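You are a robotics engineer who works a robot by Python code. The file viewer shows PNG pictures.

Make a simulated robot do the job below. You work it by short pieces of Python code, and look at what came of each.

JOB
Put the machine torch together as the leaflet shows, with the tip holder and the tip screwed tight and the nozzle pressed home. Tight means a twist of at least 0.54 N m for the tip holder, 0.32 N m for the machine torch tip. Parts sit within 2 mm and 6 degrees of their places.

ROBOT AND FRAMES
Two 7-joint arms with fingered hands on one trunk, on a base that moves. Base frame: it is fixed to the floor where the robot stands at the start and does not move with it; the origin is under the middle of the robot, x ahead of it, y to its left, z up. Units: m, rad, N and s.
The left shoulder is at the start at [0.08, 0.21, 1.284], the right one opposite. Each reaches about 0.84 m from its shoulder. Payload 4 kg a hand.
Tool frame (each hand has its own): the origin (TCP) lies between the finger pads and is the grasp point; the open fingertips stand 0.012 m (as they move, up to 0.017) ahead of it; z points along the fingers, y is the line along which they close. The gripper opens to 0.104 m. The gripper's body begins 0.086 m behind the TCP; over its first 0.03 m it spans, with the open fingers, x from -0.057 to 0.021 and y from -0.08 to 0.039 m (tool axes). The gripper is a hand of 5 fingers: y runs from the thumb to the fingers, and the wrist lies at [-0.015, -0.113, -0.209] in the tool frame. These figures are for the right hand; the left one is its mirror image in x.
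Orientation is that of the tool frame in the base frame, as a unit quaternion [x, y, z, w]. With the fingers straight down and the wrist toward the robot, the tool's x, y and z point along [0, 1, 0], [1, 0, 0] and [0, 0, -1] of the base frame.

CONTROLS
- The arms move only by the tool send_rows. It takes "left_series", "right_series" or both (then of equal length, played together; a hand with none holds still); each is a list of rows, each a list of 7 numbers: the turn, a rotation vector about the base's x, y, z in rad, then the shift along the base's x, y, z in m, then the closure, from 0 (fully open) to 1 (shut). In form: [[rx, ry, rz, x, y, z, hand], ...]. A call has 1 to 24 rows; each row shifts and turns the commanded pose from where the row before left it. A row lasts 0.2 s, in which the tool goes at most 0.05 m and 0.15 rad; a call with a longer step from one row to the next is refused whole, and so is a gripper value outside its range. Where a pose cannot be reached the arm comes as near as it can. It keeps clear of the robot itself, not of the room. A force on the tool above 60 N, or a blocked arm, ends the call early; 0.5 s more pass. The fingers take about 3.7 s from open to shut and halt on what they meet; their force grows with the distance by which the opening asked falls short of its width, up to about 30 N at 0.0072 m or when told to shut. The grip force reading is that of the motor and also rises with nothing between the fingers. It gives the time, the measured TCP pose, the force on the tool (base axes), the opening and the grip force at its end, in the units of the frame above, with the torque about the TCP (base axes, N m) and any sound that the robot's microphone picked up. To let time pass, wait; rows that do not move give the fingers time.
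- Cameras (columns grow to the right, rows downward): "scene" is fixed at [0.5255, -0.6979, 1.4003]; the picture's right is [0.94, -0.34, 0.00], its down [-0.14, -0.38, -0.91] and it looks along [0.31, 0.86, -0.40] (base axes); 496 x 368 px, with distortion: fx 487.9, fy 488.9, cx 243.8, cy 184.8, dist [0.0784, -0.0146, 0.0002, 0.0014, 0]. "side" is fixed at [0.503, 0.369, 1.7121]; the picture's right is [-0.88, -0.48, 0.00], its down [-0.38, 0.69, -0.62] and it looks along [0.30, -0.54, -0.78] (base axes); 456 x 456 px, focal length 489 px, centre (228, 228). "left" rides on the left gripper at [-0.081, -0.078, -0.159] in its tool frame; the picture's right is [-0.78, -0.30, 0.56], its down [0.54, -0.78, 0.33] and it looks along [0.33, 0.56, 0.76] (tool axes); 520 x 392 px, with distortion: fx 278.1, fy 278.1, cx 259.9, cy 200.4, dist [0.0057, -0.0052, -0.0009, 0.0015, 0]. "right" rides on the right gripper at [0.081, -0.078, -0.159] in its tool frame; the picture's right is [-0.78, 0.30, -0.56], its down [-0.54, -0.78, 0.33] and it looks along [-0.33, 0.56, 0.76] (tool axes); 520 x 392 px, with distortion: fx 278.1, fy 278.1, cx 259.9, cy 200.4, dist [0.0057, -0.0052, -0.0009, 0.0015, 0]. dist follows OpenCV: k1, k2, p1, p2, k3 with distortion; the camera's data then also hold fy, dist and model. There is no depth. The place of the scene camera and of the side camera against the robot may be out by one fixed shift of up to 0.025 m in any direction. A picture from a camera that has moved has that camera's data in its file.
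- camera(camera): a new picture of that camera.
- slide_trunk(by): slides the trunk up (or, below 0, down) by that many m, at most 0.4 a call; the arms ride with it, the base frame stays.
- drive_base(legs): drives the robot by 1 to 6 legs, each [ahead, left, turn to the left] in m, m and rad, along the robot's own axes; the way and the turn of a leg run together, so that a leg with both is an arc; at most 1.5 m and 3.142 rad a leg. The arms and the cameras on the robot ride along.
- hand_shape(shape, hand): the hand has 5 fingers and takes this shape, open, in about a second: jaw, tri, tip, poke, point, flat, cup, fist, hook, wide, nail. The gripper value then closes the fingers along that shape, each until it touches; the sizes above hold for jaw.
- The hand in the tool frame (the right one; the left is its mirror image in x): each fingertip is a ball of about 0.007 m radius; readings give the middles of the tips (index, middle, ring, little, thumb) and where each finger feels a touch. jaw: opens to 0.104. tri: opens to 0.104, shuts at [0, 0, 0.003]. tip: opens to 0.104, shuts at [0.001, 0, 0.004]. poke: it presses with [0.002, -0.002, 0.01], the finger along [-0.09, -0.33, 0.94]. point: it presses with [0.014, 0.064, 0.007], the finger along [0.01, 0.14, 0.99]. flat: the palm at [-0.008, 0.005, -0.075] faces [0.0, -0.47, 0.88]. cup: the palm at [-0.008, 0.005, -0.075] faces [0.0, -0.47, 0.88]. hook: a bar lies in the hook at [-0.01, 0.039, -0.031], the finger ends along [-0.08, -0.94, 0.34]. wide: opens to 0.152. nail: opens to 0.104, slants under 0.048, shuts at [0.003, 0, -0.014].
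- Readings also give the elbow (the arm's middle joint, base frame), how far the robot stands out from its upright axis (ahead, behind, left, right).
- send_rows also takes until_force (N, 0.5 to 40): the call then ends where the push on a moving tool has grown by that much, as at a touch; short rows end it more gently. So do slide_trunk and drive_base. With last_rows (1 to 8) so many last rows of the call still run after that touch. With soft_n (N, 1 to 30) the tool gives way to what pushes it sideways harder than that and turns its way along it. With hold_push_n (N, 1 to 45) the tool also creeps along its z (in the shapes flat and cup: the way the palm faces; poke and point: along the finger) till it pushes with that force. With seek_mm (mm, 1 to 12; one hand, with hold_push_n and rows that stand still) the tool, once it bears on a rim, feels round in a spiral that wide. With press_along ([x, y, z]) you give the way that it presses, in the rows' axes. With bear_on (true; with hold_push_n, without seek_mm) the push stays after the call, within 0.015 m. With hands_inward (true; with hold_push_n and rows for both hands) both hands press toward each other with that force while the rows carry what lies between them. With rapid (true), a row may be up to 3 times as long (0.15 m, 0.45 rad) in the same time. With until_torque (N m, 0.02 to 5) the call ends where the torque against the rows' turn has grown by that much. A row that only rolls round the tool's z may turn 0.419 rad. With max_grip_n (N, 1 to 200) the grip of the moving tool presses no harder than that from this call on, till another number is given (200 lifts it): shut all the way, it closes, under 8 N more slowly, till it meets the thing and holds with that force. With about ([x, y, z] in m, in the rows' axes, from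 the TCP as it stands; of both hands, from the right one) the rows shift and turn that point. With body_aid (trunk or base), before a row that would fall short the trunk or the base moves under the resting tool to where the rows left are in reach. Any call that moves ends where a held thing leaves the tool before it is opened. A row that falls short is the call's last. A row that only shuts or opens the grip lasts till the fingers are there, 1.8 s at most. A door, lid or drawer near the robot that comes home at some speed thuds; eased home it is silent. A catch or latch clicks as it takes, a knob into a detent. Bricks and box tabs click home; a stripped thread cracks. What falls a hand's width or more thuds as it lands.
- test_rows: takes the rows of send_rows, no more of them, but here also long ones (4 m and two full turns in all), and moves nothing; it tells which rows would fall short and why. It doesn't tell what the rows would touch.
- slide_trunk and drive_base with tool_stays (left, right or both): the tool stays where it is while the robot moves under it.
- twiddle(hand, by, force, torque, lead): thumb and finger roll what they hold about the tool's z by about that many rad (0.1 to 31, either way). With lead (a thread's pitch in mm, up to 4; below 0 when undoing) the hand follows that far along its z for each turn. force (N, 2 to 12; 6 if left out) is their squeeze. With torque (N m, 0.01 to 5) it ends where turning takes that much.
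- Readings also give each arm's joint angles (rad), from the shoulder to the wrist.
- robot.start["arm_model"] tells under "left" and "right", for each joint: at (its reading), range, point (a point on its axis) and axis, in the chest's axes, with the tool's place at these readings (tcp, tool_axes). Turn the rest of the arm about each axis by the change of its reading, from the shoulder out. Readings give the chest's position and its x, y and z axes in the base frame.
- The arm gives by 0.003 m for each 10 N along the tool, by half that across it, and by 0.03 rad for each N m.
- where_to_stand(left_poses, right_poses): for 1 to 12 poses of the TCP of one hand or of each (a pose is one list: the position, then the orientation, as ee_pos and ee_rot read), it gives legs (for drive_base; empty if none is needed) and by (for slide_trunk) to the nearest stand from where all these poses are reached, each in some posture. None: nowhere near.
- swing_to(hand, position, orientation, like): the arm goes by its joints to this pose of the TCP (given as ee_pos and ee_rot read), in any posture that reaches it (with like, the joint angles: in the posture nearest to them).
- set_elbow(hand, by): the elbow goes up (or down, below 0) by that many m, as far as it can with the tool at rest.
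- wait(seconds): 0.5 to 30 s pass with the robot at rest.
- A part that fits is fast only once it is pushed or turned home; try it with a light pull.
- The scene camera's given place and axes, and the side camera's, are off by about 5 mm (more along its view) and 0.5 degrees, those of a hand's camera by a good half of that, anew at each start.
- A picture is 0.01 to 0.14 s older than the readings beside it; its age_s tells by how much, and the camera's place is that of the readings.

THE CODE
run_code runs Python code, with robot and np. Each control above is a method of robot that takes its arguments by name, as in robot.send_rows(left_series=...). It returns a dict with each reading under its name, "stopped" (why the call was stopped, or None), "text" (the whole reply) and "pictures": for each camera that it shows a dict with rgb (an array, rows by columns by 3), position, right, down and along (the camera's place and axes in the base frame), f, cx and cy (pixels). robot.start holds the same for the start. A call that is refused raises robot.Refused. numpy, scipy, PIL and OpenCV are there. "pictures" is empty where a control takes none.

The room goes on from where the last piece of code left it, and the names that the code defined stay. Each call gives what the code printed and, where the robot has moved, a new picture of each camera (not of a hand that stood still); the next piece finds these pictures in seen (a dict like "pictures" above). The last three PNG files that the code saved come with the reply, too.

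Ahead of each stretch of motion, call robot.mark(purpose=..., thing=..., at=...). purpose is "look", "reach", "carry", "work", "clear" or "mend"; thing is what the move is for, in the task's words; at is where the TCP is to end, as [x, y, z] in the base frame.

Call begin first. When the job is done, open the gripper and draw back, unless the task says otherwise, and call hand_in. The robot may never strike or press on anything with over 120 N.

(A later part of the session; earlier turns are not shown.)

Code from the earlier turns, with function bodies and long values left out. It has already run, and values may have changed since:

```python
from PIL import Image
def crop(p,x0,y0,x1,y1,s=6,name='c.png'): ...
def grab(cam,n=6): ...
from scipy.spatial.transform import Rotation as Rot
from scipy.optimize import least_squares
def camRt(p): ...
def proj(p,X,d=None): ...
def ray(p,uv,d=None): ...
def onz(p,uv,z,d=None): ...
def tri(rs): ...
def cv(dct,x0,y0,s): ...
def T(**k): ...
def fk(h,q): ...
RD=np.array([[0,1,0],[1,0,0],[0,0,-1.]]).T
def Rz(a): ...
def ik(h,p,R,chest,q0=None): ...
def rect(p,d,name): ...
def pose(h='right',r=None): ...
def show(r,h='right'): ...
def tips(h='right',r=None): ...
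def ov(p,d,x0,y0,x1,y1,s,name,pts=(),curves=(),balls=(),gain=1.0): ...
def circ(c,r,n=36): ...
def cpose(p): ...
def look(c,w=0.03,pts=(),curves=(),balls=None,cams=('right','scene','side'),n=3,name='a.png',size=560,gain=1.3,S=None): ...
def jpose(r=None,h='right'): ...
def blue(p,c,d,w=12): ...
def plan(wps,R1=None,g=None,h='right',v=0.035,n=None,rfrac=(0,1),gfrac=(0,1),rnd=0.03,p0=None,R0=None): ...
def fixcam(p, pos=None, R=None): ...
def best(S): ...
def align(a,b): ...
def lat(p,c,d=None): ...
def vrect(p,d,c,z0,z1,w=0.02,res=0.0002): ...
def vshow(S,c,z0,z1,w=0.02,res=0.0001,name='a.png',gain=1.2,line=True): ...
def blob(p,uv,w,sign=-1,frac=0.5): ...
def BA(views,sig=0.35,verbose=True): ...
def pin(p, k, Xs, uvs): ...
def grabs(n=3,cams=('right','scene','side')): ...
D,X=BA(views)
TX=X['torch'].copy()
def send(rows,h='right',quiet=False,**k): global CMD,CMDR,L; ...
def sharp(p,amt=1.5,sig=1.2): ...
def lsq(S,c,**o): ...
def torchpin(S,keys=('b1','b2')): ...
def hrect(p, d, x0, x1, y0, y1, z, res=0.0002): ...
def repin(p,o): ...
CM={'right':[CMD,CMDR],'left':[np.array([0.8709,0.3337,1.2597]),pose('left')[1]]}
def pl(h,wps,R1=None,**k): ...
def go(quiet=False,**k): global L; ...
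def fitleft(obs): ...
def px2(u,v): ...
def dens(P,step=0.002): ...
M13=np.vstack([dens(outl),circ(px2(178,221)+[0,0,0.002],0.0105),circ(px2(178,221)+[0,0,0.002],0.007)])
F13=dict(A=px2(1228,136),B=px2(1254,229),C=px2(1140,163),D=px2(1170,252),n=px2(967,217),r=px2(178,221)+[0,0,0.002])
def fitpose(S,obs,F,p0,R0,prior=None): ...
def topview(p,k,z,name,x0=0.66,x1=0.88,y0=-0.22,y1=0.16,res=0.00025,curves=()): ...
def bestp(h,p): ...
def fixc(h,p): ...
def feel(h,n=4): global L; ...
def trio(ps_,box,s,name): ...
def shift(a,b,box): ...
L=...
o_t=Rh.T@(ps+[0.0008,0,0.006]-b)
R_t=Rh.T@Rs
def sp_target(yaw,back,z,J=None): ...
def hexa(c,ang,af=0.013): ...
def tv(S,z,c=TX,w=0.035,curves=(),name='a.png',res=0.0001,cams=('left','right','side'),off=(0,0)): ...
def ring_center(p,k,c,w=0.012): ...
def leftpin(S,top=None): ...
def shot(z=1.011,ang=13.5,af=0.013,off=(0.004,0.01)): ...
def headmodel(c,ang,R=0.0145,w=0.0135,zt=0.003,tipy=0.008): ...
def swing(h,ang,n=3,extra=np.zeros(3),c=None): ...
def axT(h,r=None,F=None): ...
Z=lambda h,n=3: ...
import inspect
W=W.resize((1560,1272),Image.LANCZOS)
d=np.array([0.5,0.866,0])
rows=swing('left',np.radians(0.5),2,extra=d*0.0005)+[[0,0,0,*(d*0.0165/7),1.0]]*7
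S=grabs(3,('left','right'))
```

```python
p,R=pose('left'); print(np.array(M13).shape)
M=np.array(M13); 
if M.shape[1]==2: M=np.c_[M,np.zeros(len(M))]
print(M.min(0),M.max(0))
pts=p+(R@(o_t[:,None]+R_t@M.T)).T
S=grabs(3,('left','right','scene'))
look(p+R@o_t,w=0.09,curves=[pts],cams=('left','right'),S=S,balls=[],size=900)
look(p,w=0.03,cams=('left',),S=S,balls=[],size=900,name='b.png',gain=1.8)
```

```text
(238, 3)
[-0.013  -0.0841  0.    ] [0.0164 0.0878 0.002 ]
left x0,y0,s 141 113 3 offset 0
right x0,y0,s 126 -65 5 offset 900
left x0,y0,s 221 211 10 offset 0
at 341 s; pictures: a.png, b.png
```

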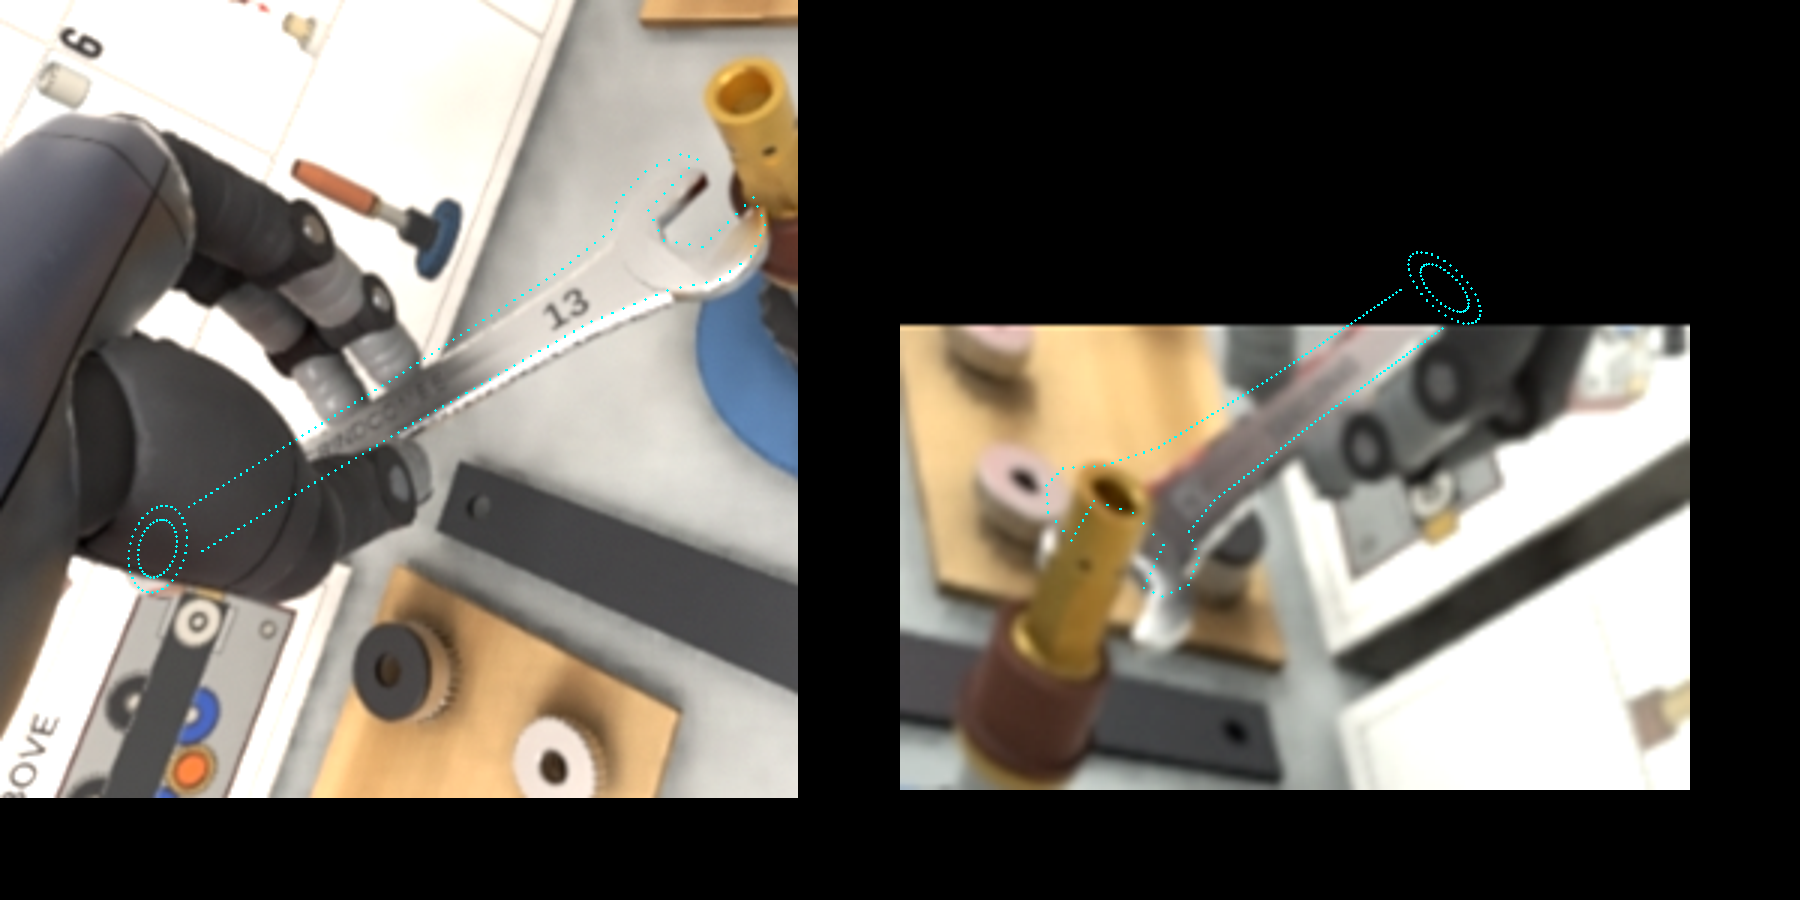

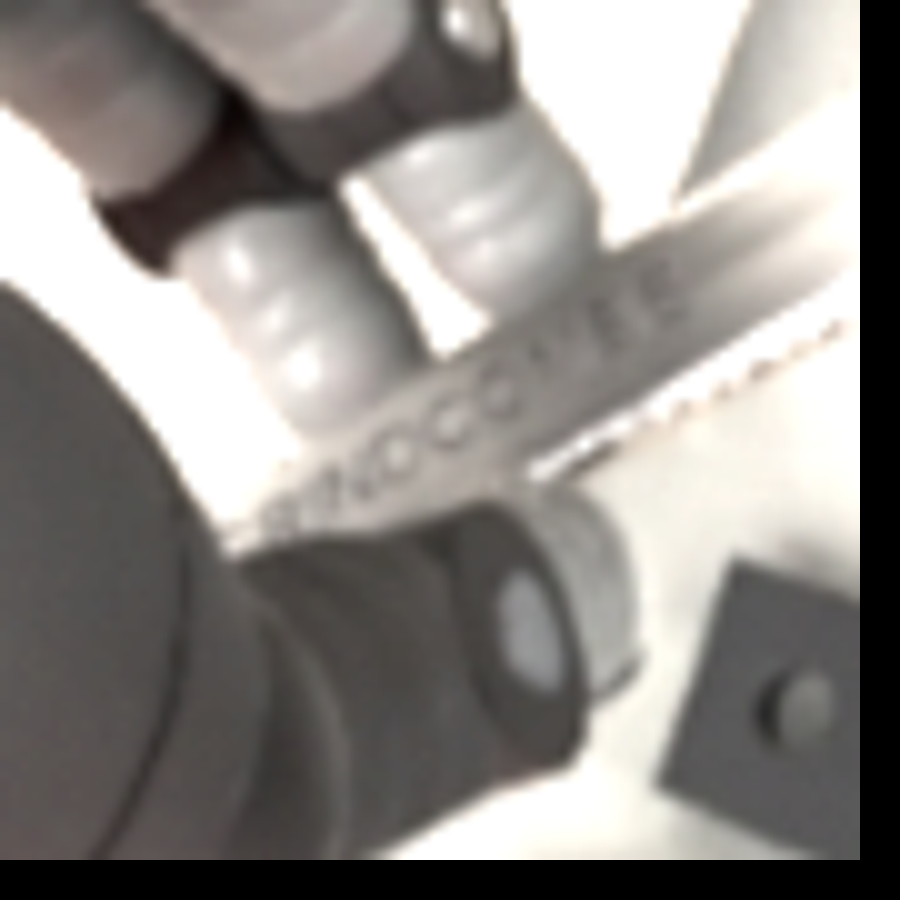

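```python
S0=S
robot.mark(purpose='carry',thing='13 mm spanner',at=[0.7325,0.066,0.893])
RL0=Rot.from_euler('y',-2.5,degrees=True).as_matrix()@RD
r=go(left=pl('left',[[0.891,0.174,1.04],[0.882,0.168,1.075]],Rz(-0.70)@RL0,n=7))
Image.fromarray(np.hstack([S0['left']['rgb'][130:330,220:460],r['pictures']['left']['rgb'][130:330,220:460]])).resize((1680,700),Image.BICUBIC).save('a.png')
```

```text
t 343.0 stop: None | p [0.8804 0.1644 1.0737] z-axis [ 0.0244 -0.024  -0.9994] yaw -0.702 F [0.1, -0.8, -1.2] T [0.05, -0.01, -0.04] gap 0.0062 gf 7.0
  tips [-0.0069, 0.0063, 0.0022] [-0.0018, -0.0102, 0.0038] q [0.141, 0.677, -0.518, 1.456, 0.517, -1.375, -0.23] elbow [0.5628, 0.3718, 1.129]
  > left_touch: [-, [0.0075, 0.0067, 0.0041], -, -, [0.001, -0.0052, 0.0041]]
  > left joints allow a turn about the tool's z of: [1.745, -2.793]
  CMD [0.882 0.168 1.075] jp [0.8765 0.1644 1.0777]
Traceback (most recent call last):
  File "code85", line 5, in <module>
    Image.fromarray(np.hstack([S0['left']['rgb'][130:330,220:460],r['pictures']['left']['rgb'][130:330,220:460]])).resize((1680,700),Image.BICUBIC).save('a.png')
                                                                  ~~~~~~~~~~~~~^^^^^^^^
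KeyError: 'left'
at 343 s; pictures: scene, left, side
```

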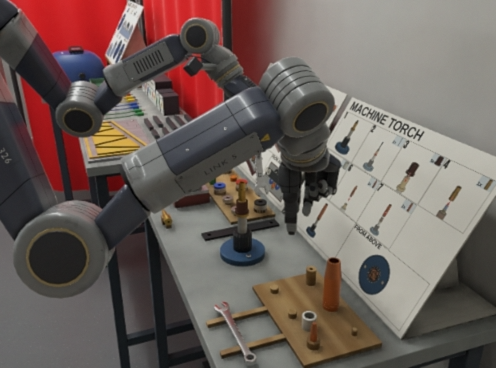

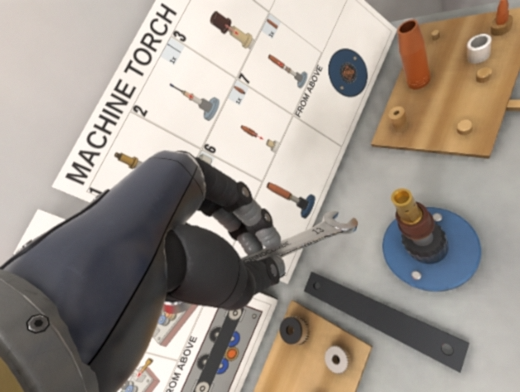

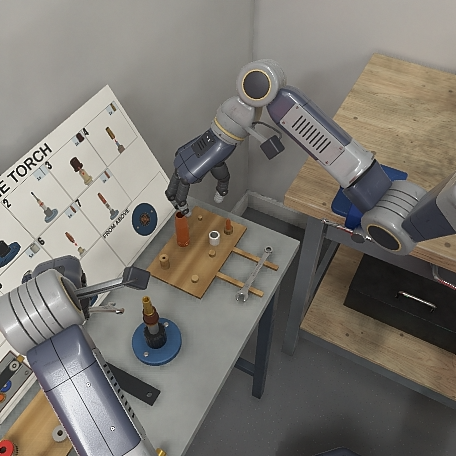

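```python
S=grabs(1,('left','right','scene','side'))
print([S[k]['t'] for k in S])
p,R=pose('left')
look(p+[-0.01,-0.01,-0.01],w=0.10,cams=('left','right'),S=S,balls=[],size=900)
look(p+[-0.01,-0.01,-0.01],w=0.10,cams=('scene','side'),S=S,balls=[],size=900,name='b.png')
look(p,w=0.03,cams=('left',),S=S,balls=[],size=900,name='c.png',gain=1.6)
```

```text
[None, None, None, None]
left x0,y0,s 144 107 3 offset 0
right x0,y0,s 114 -131 4 offset 900
scene x0,y0,s 204 104 9 offset 0
side x0,y0,s 24 241 6 offset 900
left x0,y0,s 219 211 10 offset 0
at 343 s; pictures: a.png, b.png, c.png
```

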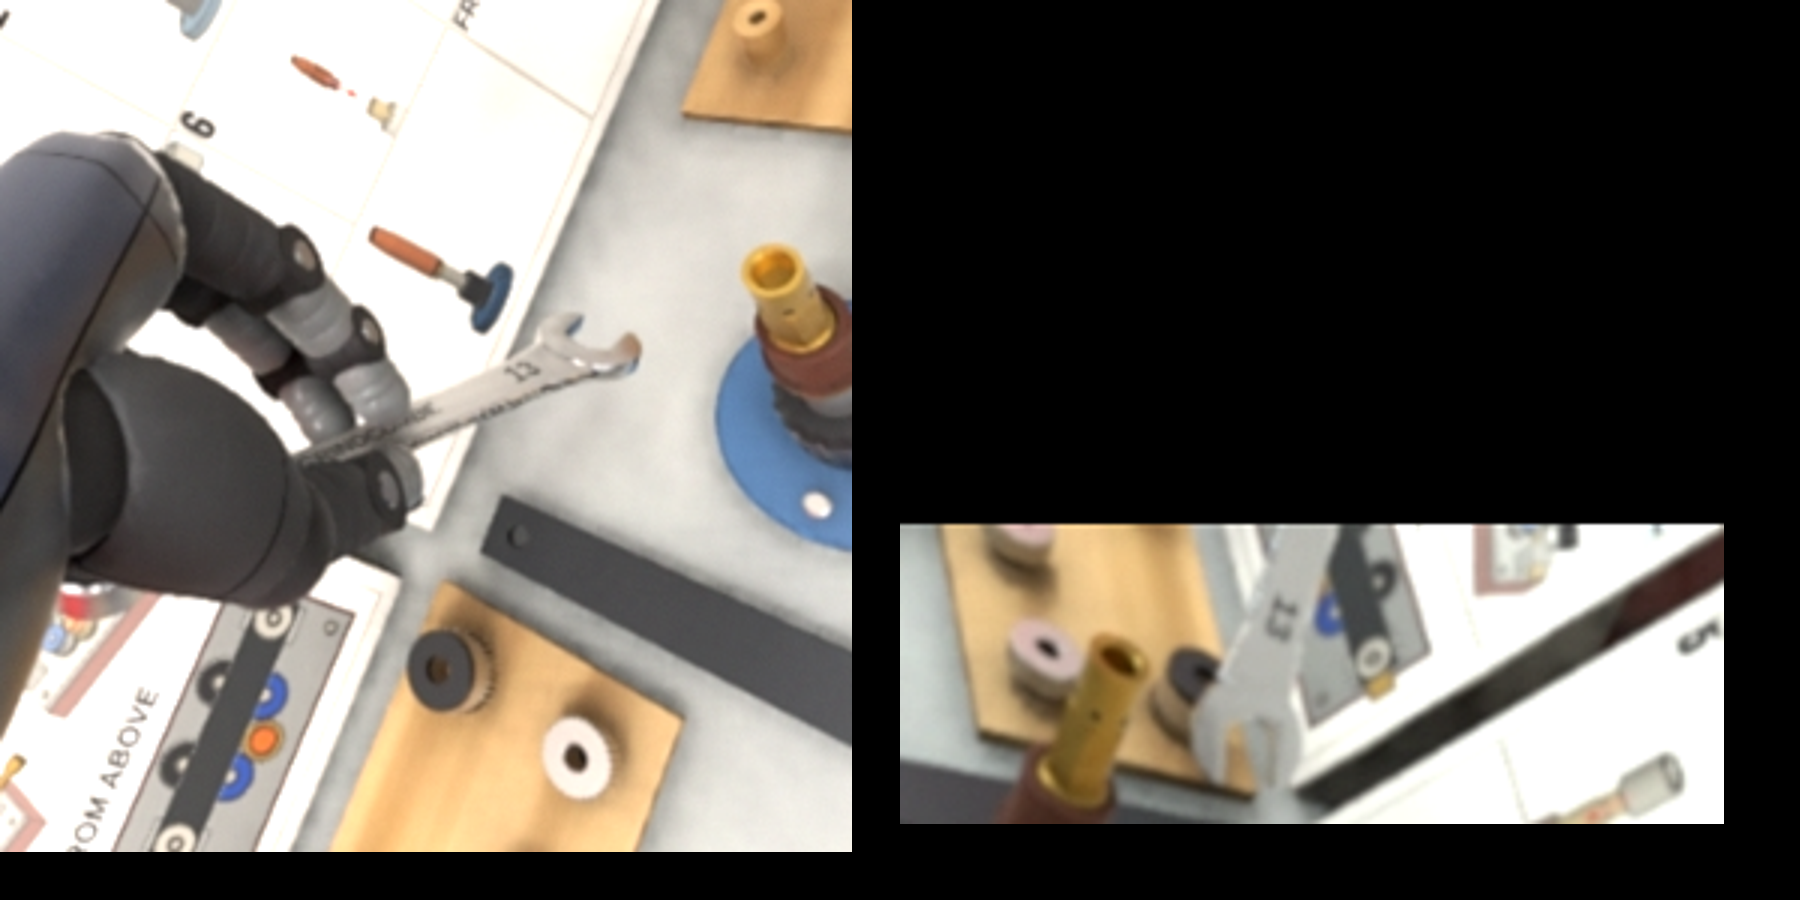

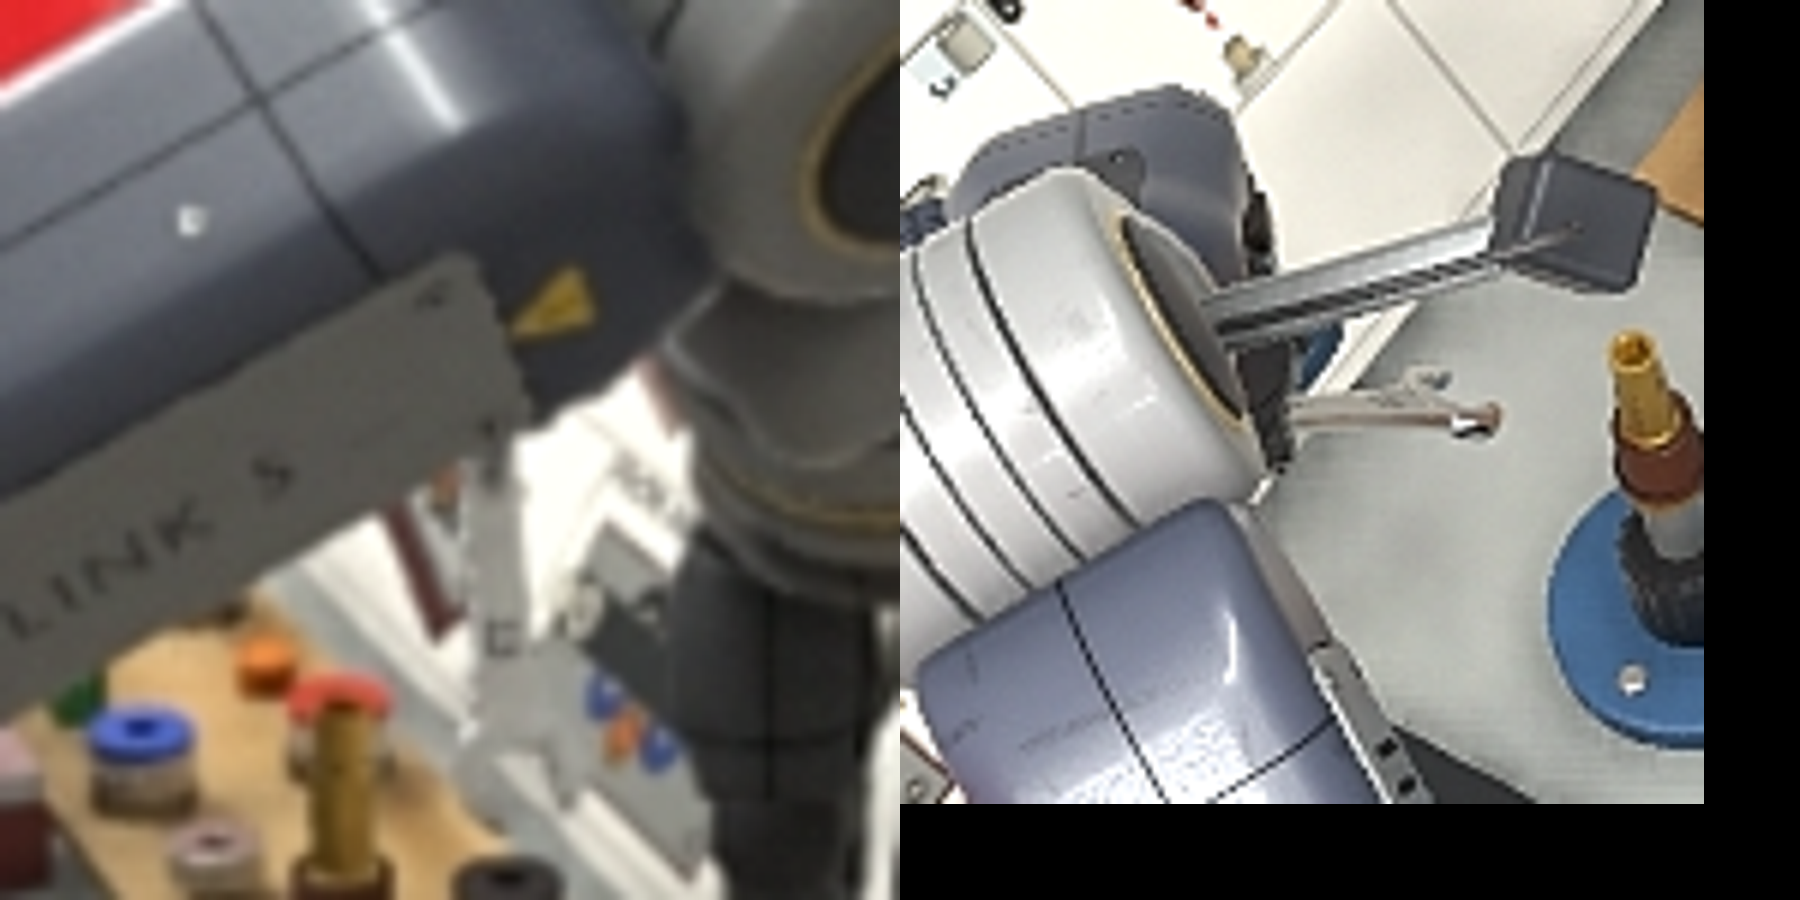

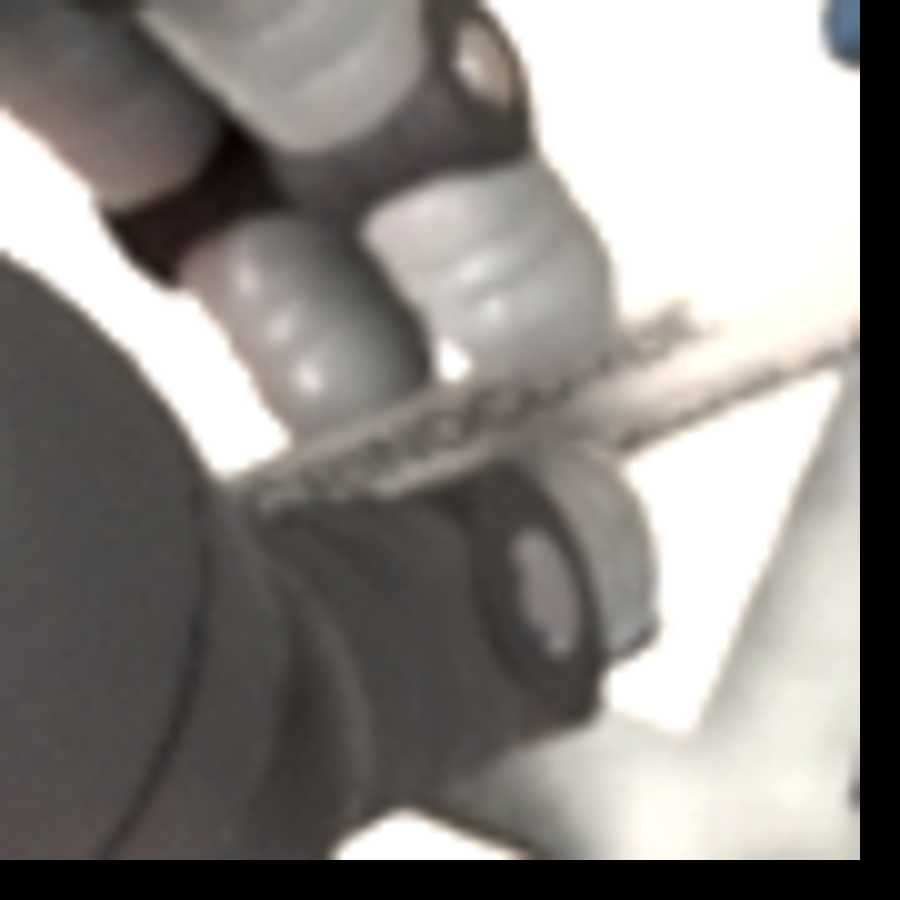

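```python
import matplotlib
def cv(o,x0,y0,s,off=0): return {k:(x0+(u-off)/s,y0+v/s) for k,(u,v) in o.items()}
obs={'left':cv({'A':(582,317),'B':(632,336),'C':(560,338),'D':(607,358),'n':(522,374)},144,107,3),
     'right':cv({'A':(1283,785),'B':(1222,780),'C':(1272,718),'D':(1226,722),'n':(1281,620)},114,-131,4,900),
     'side':cv({'A':(1445,372),'B':(1492,405),'n':(1385,395)},24,241,6,900),
     'scene':cv({'n':(505,640)},204,104,9)}
p,R=pose('left')
R0=Rz(-0.7)@Rot.from_euler('x',50,degrees=True).as_matrix()
def fitp2(S,obs,F,p0,R0,pg):
    def f(x):
        Rr=Rot.from_rotvec(x[3:]).as_matrix()@R0; r=[]
        for c,o in obs.items(): r.append((proj(S[c],np.array([p0+x[:3]+Rr@F[k] for k in o]),D[c])-np.array(list(o.values()))).ravel())
        q=Rr.T@(pg-p0-x[:3]); r.append(np.array([q[0],q[2]+0.002])/0.001)
        return np.concatenate(r)
    s=least_squares(f,np.zeros(6),x_scale=[.001]*3+[.01]*3); Rr=Rot.from_rotvec(s.x[3:]).as_matrix()@R0
    print('pose',p0+s.x[:3],'euler ZXY',Rot.from_matrix(Rr).as_euler('ZXY',degrees=True),'res',s.fun.round(1),'grip at',Rr.T@(pg-p0-s.x[:3])); return p0+s.x[:3],Rr
ps,Rs=fitp2(S,obs,F13,p,R0,p+R@np.array([0.003,0,0.004]))
pts=ps+(Rs@M.T).T
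look(p+[-0.01,-0.01,-0.01],w=0.10,cams=('left','right'),S=S,balls=[],size=900,curves=[pts])
look(p+[-0.01,-0.01,-0.01],w=0.10,cams=('scene','side'),S=S,balls=[],size=900,name='b.png',curves=[pts])
print('in tool',R.T@(ps-p),R.T@Rs,'ring tool',R.T@(ps+Rs@F13['r']-p),'lowest',pts[:,2].min(), 'A',ps+Rs@F13['A'],'B',ps+Rs@F13['B'])
```

```text
pose [0.8796 0.1563 1.0601] euler ZXY [-15.0881  50.887    0.8499] res [-0.   0.4 -1.7  0.5  1.  -0.6  0.6 -0.9 -0.3  0.8 -2.1  0.1  0.1 -0.6  1.4  2.9 -0.2  0.4  0.5 -2.1  0.8 -0.1 -0.3 -0.6 -0.4  0.8 -0.2 -0.5  0.1 -0.2] grip at [ 0.0001  0.0142 -0.0022]
left x0,y0,s 144 107 3 offset 0
right x0,y0,s 114 -131 4 offset 900
scene x0,y0,s 204 104 9 offset 0
side x0,y0,s 24 241 6 offset 900
in tool [-0.0067  0.0041  0.0138] [[ 0.4348  0.5692 -0.6978]
 [ 0.8997 -0.2411  0.364 ]
 [ 0.0389 -0.786  -0.6169]] ring tool [ 0.0357 -0.0143 -0.0482] lowest 0.9948394963157577 A [0.8781 0.1044 0.9977] B [0.864  0.1055 0.9948]
at 343 s; pictures: a.png, b.png
```

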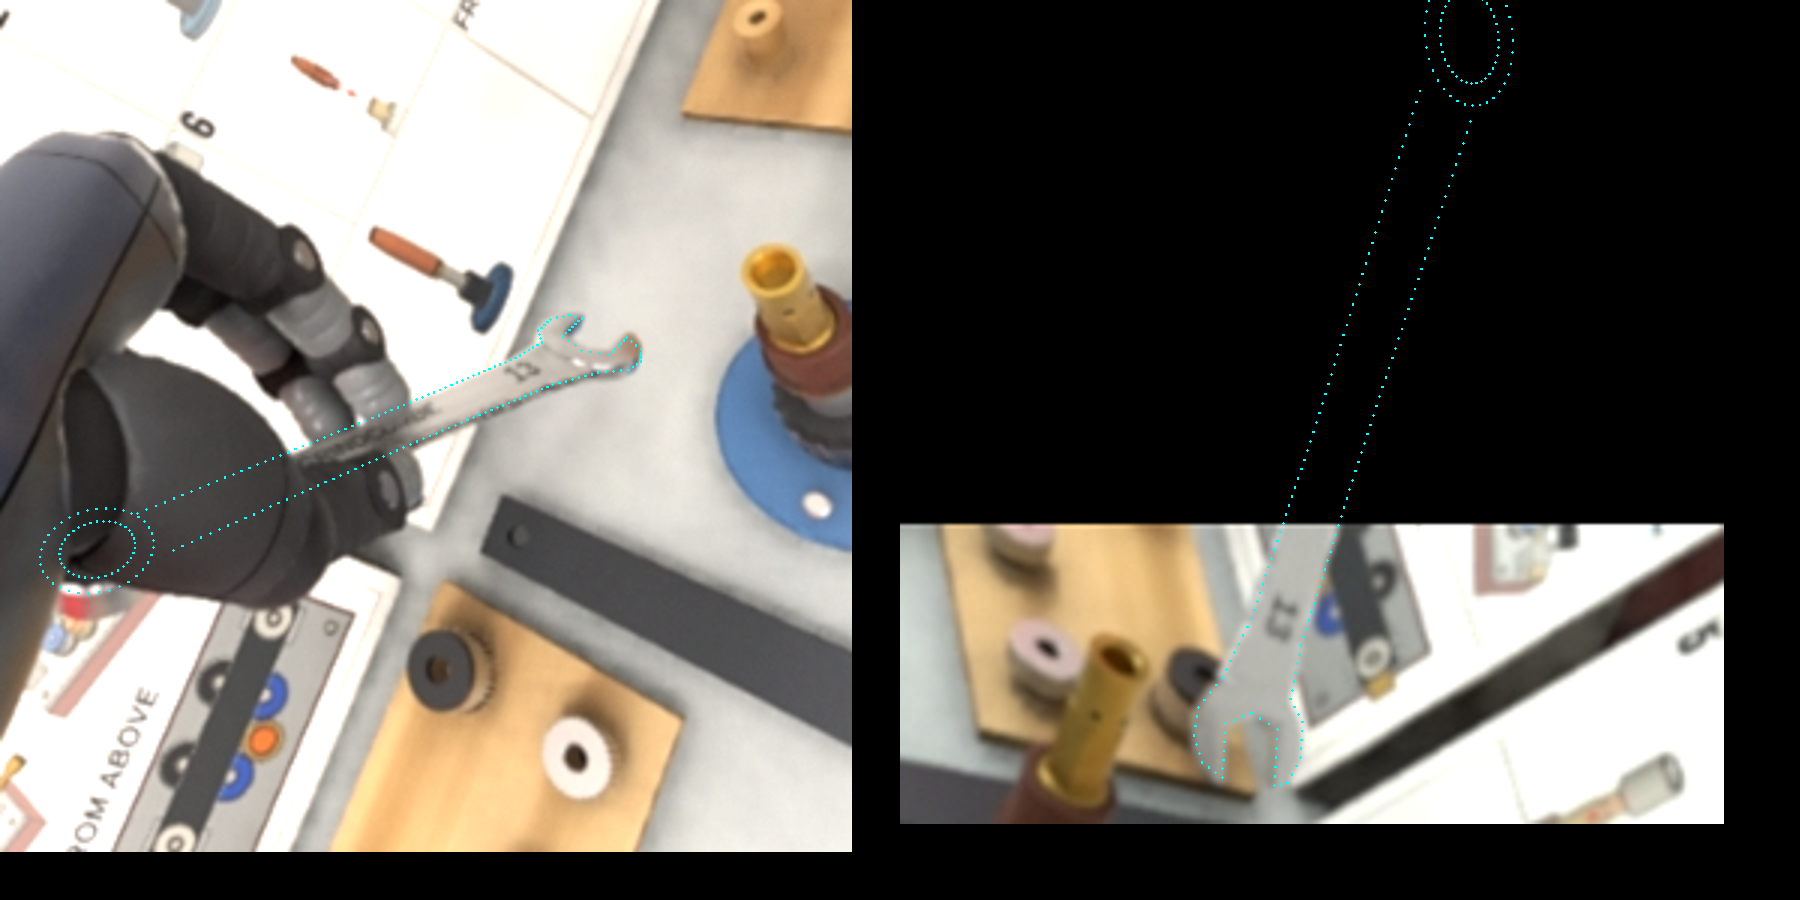

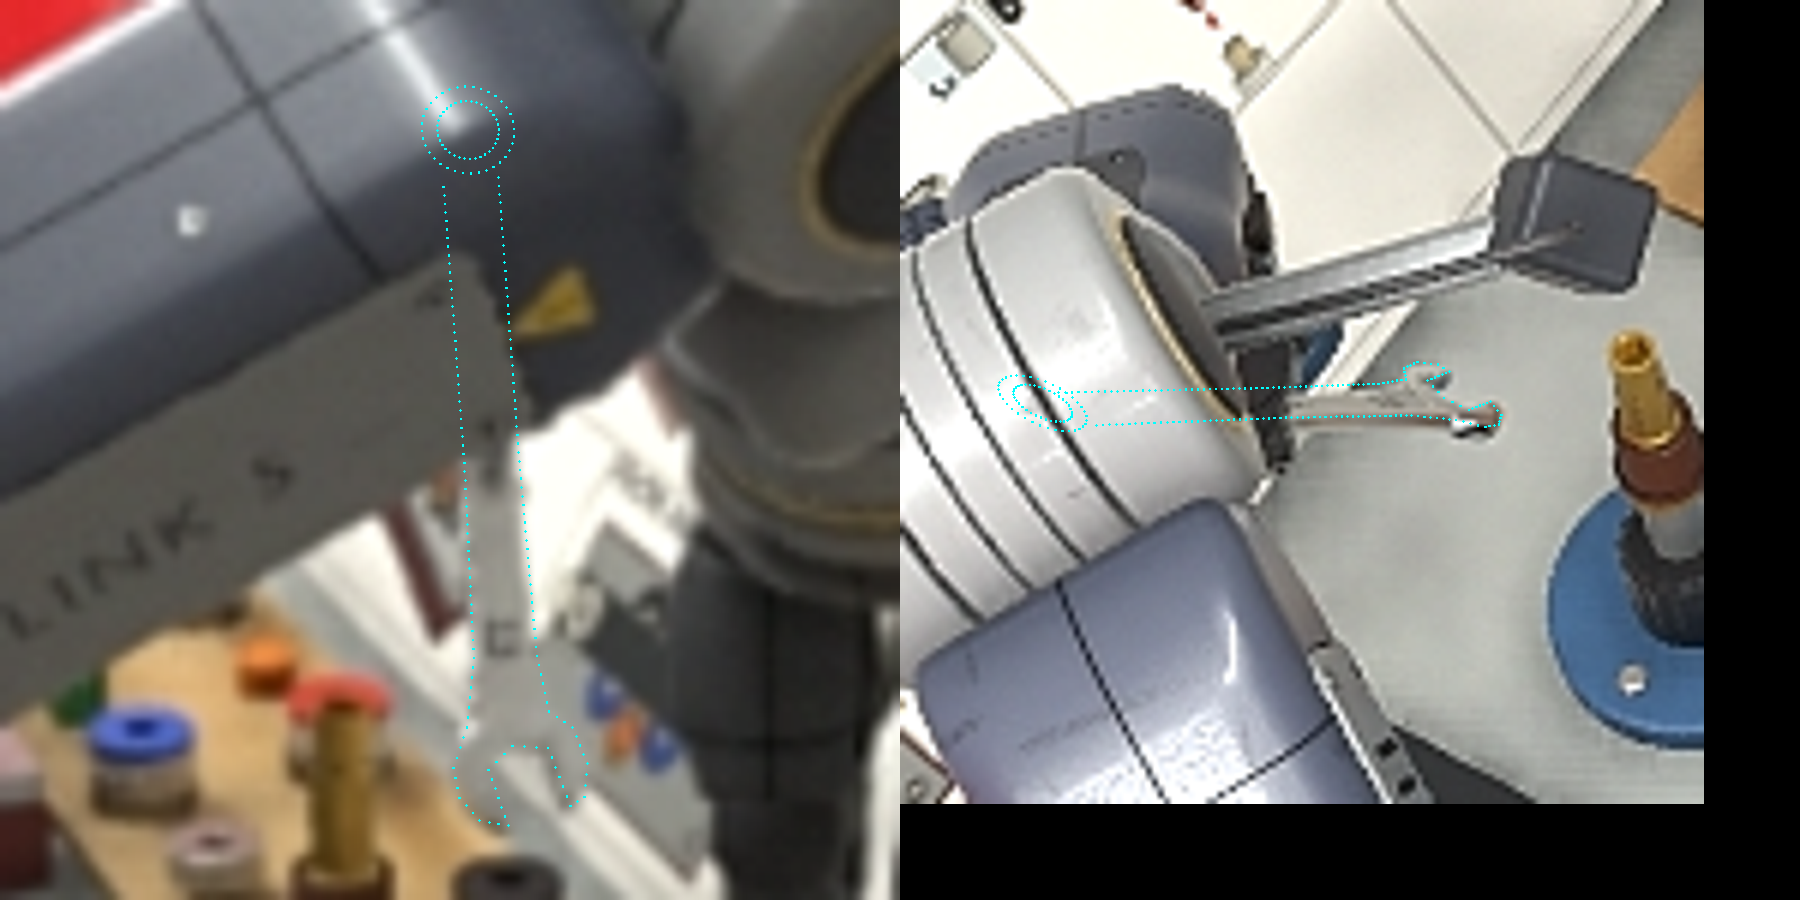

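```python
p,R=pose('left'); o2=R.T@(ps-p); R2=R.T@Rs
Mb=np.vstack([M,M*[1,1,0]+[0,0,-0.005]])
R1=Rz(np.radians(15.1))@CM['left'][1]
rows=pl('left',[[0.85,0.198,1.068],[0.765,0.19,1.045],[0.729,0.11,1.005],[0.729,0.038,0.976]],R1,n=15,rnd=0.04)
def sim(rows,c,Rc):
    for w in rows:
        c=c+np.array(w[3:6]); Rc=Rot.from_rotvec(w[:3]).as_matrix()@Rc; q=c+(Rc@(o2[:,None]+R2@Mb.T)).T
        dd=np.linalg.norm(q[:,:2]-TX[:2],axis=1)
        print(c.round(3),'min r %.3f lowest %.4f'%(dd[q[:,2]<1.05].min(),q[:,2].min()), q[q[:,2].argmin()][:2].round(4))
    return c,Rc,q
c1,Rc1,q=sim(rows,*CM['left'])
print(Rot.from_matrix(Rc1@R2).as_euler('ZXY',degrees=True))
rv=np.array([-np.radians(38),0,0])
t=robot.test_rows(left_series=rows+[[*(rv/4),0,0.009,-0.021,1.0]]*4); print(t['text'])
for nm,uv in {'yellow':(166,218),'barL':(203,236),'barR':(277,224)}.items(): print(nm,onz(*ray(S['scene'],uv,D['scene']),0.885) if False else None)
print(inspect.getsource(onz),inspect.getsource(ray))
```

```text
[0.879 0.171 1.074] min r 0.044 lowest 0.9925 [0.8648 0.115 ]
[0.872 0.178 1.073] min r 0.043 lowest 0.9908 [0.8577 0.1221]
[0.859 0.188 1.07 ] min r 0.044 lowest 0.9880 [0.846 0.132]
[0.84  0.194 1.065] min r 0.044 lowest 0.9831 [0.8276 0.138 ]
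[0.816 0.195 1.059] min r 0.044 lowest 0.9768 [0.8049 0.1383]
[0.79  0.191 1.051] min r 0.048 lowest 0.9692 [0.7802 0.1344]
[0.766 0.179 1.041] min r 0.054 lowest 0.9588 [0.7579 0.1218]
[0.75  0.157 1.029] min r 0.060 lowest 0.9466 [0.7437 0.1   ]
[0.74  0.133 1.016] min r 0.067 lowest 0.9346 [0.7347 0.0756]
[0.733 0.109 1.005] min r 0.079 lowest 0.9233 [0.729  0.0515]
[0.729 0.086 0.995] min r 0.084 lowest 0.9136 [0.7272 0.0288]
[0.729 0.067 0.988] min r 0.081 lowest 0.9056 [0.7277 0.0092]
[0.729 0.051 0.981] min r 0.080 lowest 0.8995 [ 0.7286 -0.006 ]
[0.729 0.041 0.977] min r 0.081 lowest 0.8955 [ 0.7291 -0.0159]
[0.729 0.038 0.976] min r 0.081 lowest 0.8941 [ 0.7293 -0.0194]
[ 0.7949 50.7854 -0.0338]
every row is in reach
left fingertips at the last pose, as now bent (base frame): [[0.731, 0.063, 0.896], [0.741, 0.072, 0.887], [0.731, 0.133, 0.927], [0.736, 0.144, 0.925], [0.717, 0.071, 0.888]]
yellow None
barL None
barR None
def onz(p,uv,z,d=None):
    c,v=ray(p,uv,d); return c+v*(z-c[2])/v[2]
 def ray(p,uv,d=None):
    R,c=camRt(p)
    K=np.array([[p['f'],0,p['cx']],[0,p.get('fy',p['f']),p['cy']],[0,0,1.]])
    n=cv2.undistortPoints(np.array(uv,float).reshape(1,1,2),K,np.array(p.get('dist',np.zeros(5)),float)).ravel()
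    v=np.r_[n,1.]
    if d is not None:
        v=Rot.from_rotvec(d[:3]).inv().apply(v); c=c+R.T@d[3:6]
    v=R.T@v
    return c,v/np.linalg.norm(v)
at 343 s; pictures: scene, side
```

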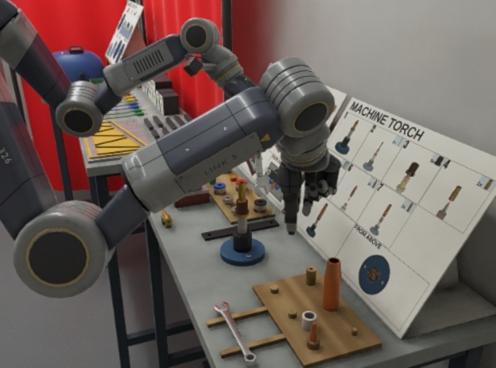

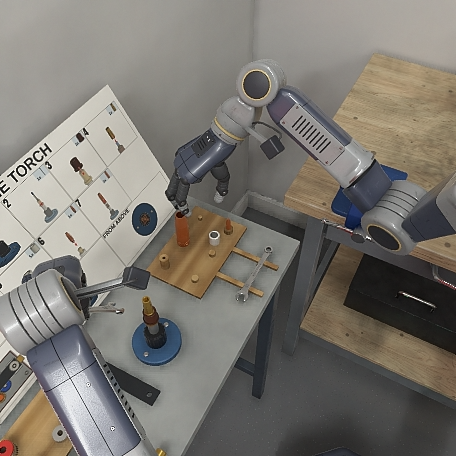

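```python
CM['left'][0]=np.array([0.8803,0.1643,1.0748])
R1=Rz(np.radians(14.5))@CM['left'][1]
rows=pl('left',[[0.85,0.197,1.068],[0.765,0.19,1.045],[0.729,0.11,1.005],[0.729,0.034,0.974]],R1,n=15,rnd=0.04)
r=go(left=rows)
S=grabs(1,('left','right','scene','side'))
p,R=pose('left'); pts=p+(R@(o2[:,None]+R2@M.T)).T
look(p+[0,-0.02,-0.03],w=0.10,cams=('left','right'),S=S,balls=[],size=900,curves=[pts])
look(p+[0,-0.02,-0.03],w=0.10,cams=('scene','side'),S=S,balls=[],size=900,name='b.png',curves=[pts])
for nm,uv in {'yellow':(166,218),'barL':(203,236),'barR':(277,224)}.items(): print(nm,onz(S['scene'],uv,0.885,D['scene']))
```

```text
t 346.4 stop: None | p [0.7295 0.0342 0.9735] z-axis [ 0.0312 -0.0158 -0.9994] yaw -0.449 F [0.5, -0.3, -0.9] T [0.0, 0.02, -0.03] gap 0.0074 gf 7.0
  tips [-0.0069, 0.0063, 0.0022] [0.0016, -0.0109, 0.0034] q [-0.178, 0.302, -0.763, 1.62, -0.131, -1.241, 0.541] elbow [0.4656, 0.339, 1.0842]
  > left_touch: [-, [0.008, 0.006, 0.0034], -, -, [0.0032, -0.006, 0.0032]]
  > left joints allow a turn about the tool's z of: [3.491, -2.618]
  CMD [0.729 0.034 0.974] jp [0.726  0.0349 0.9756]
left x0,y0,s 168 111 3 offset 0
right x0,y0,s -67 42 3 offset 900
scene x0,y0,s 151 197 7 offset 0
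side x0,y0,s 163 257 7 offset 900
yellow [0.7079 0.2872 0.885 ]
barL [0.7643 0.1795 0.885 ]
barR [0.9319 0.1738 0.885 ]
at 346 s; pictures: scene, left, side, a.png, b.png
```

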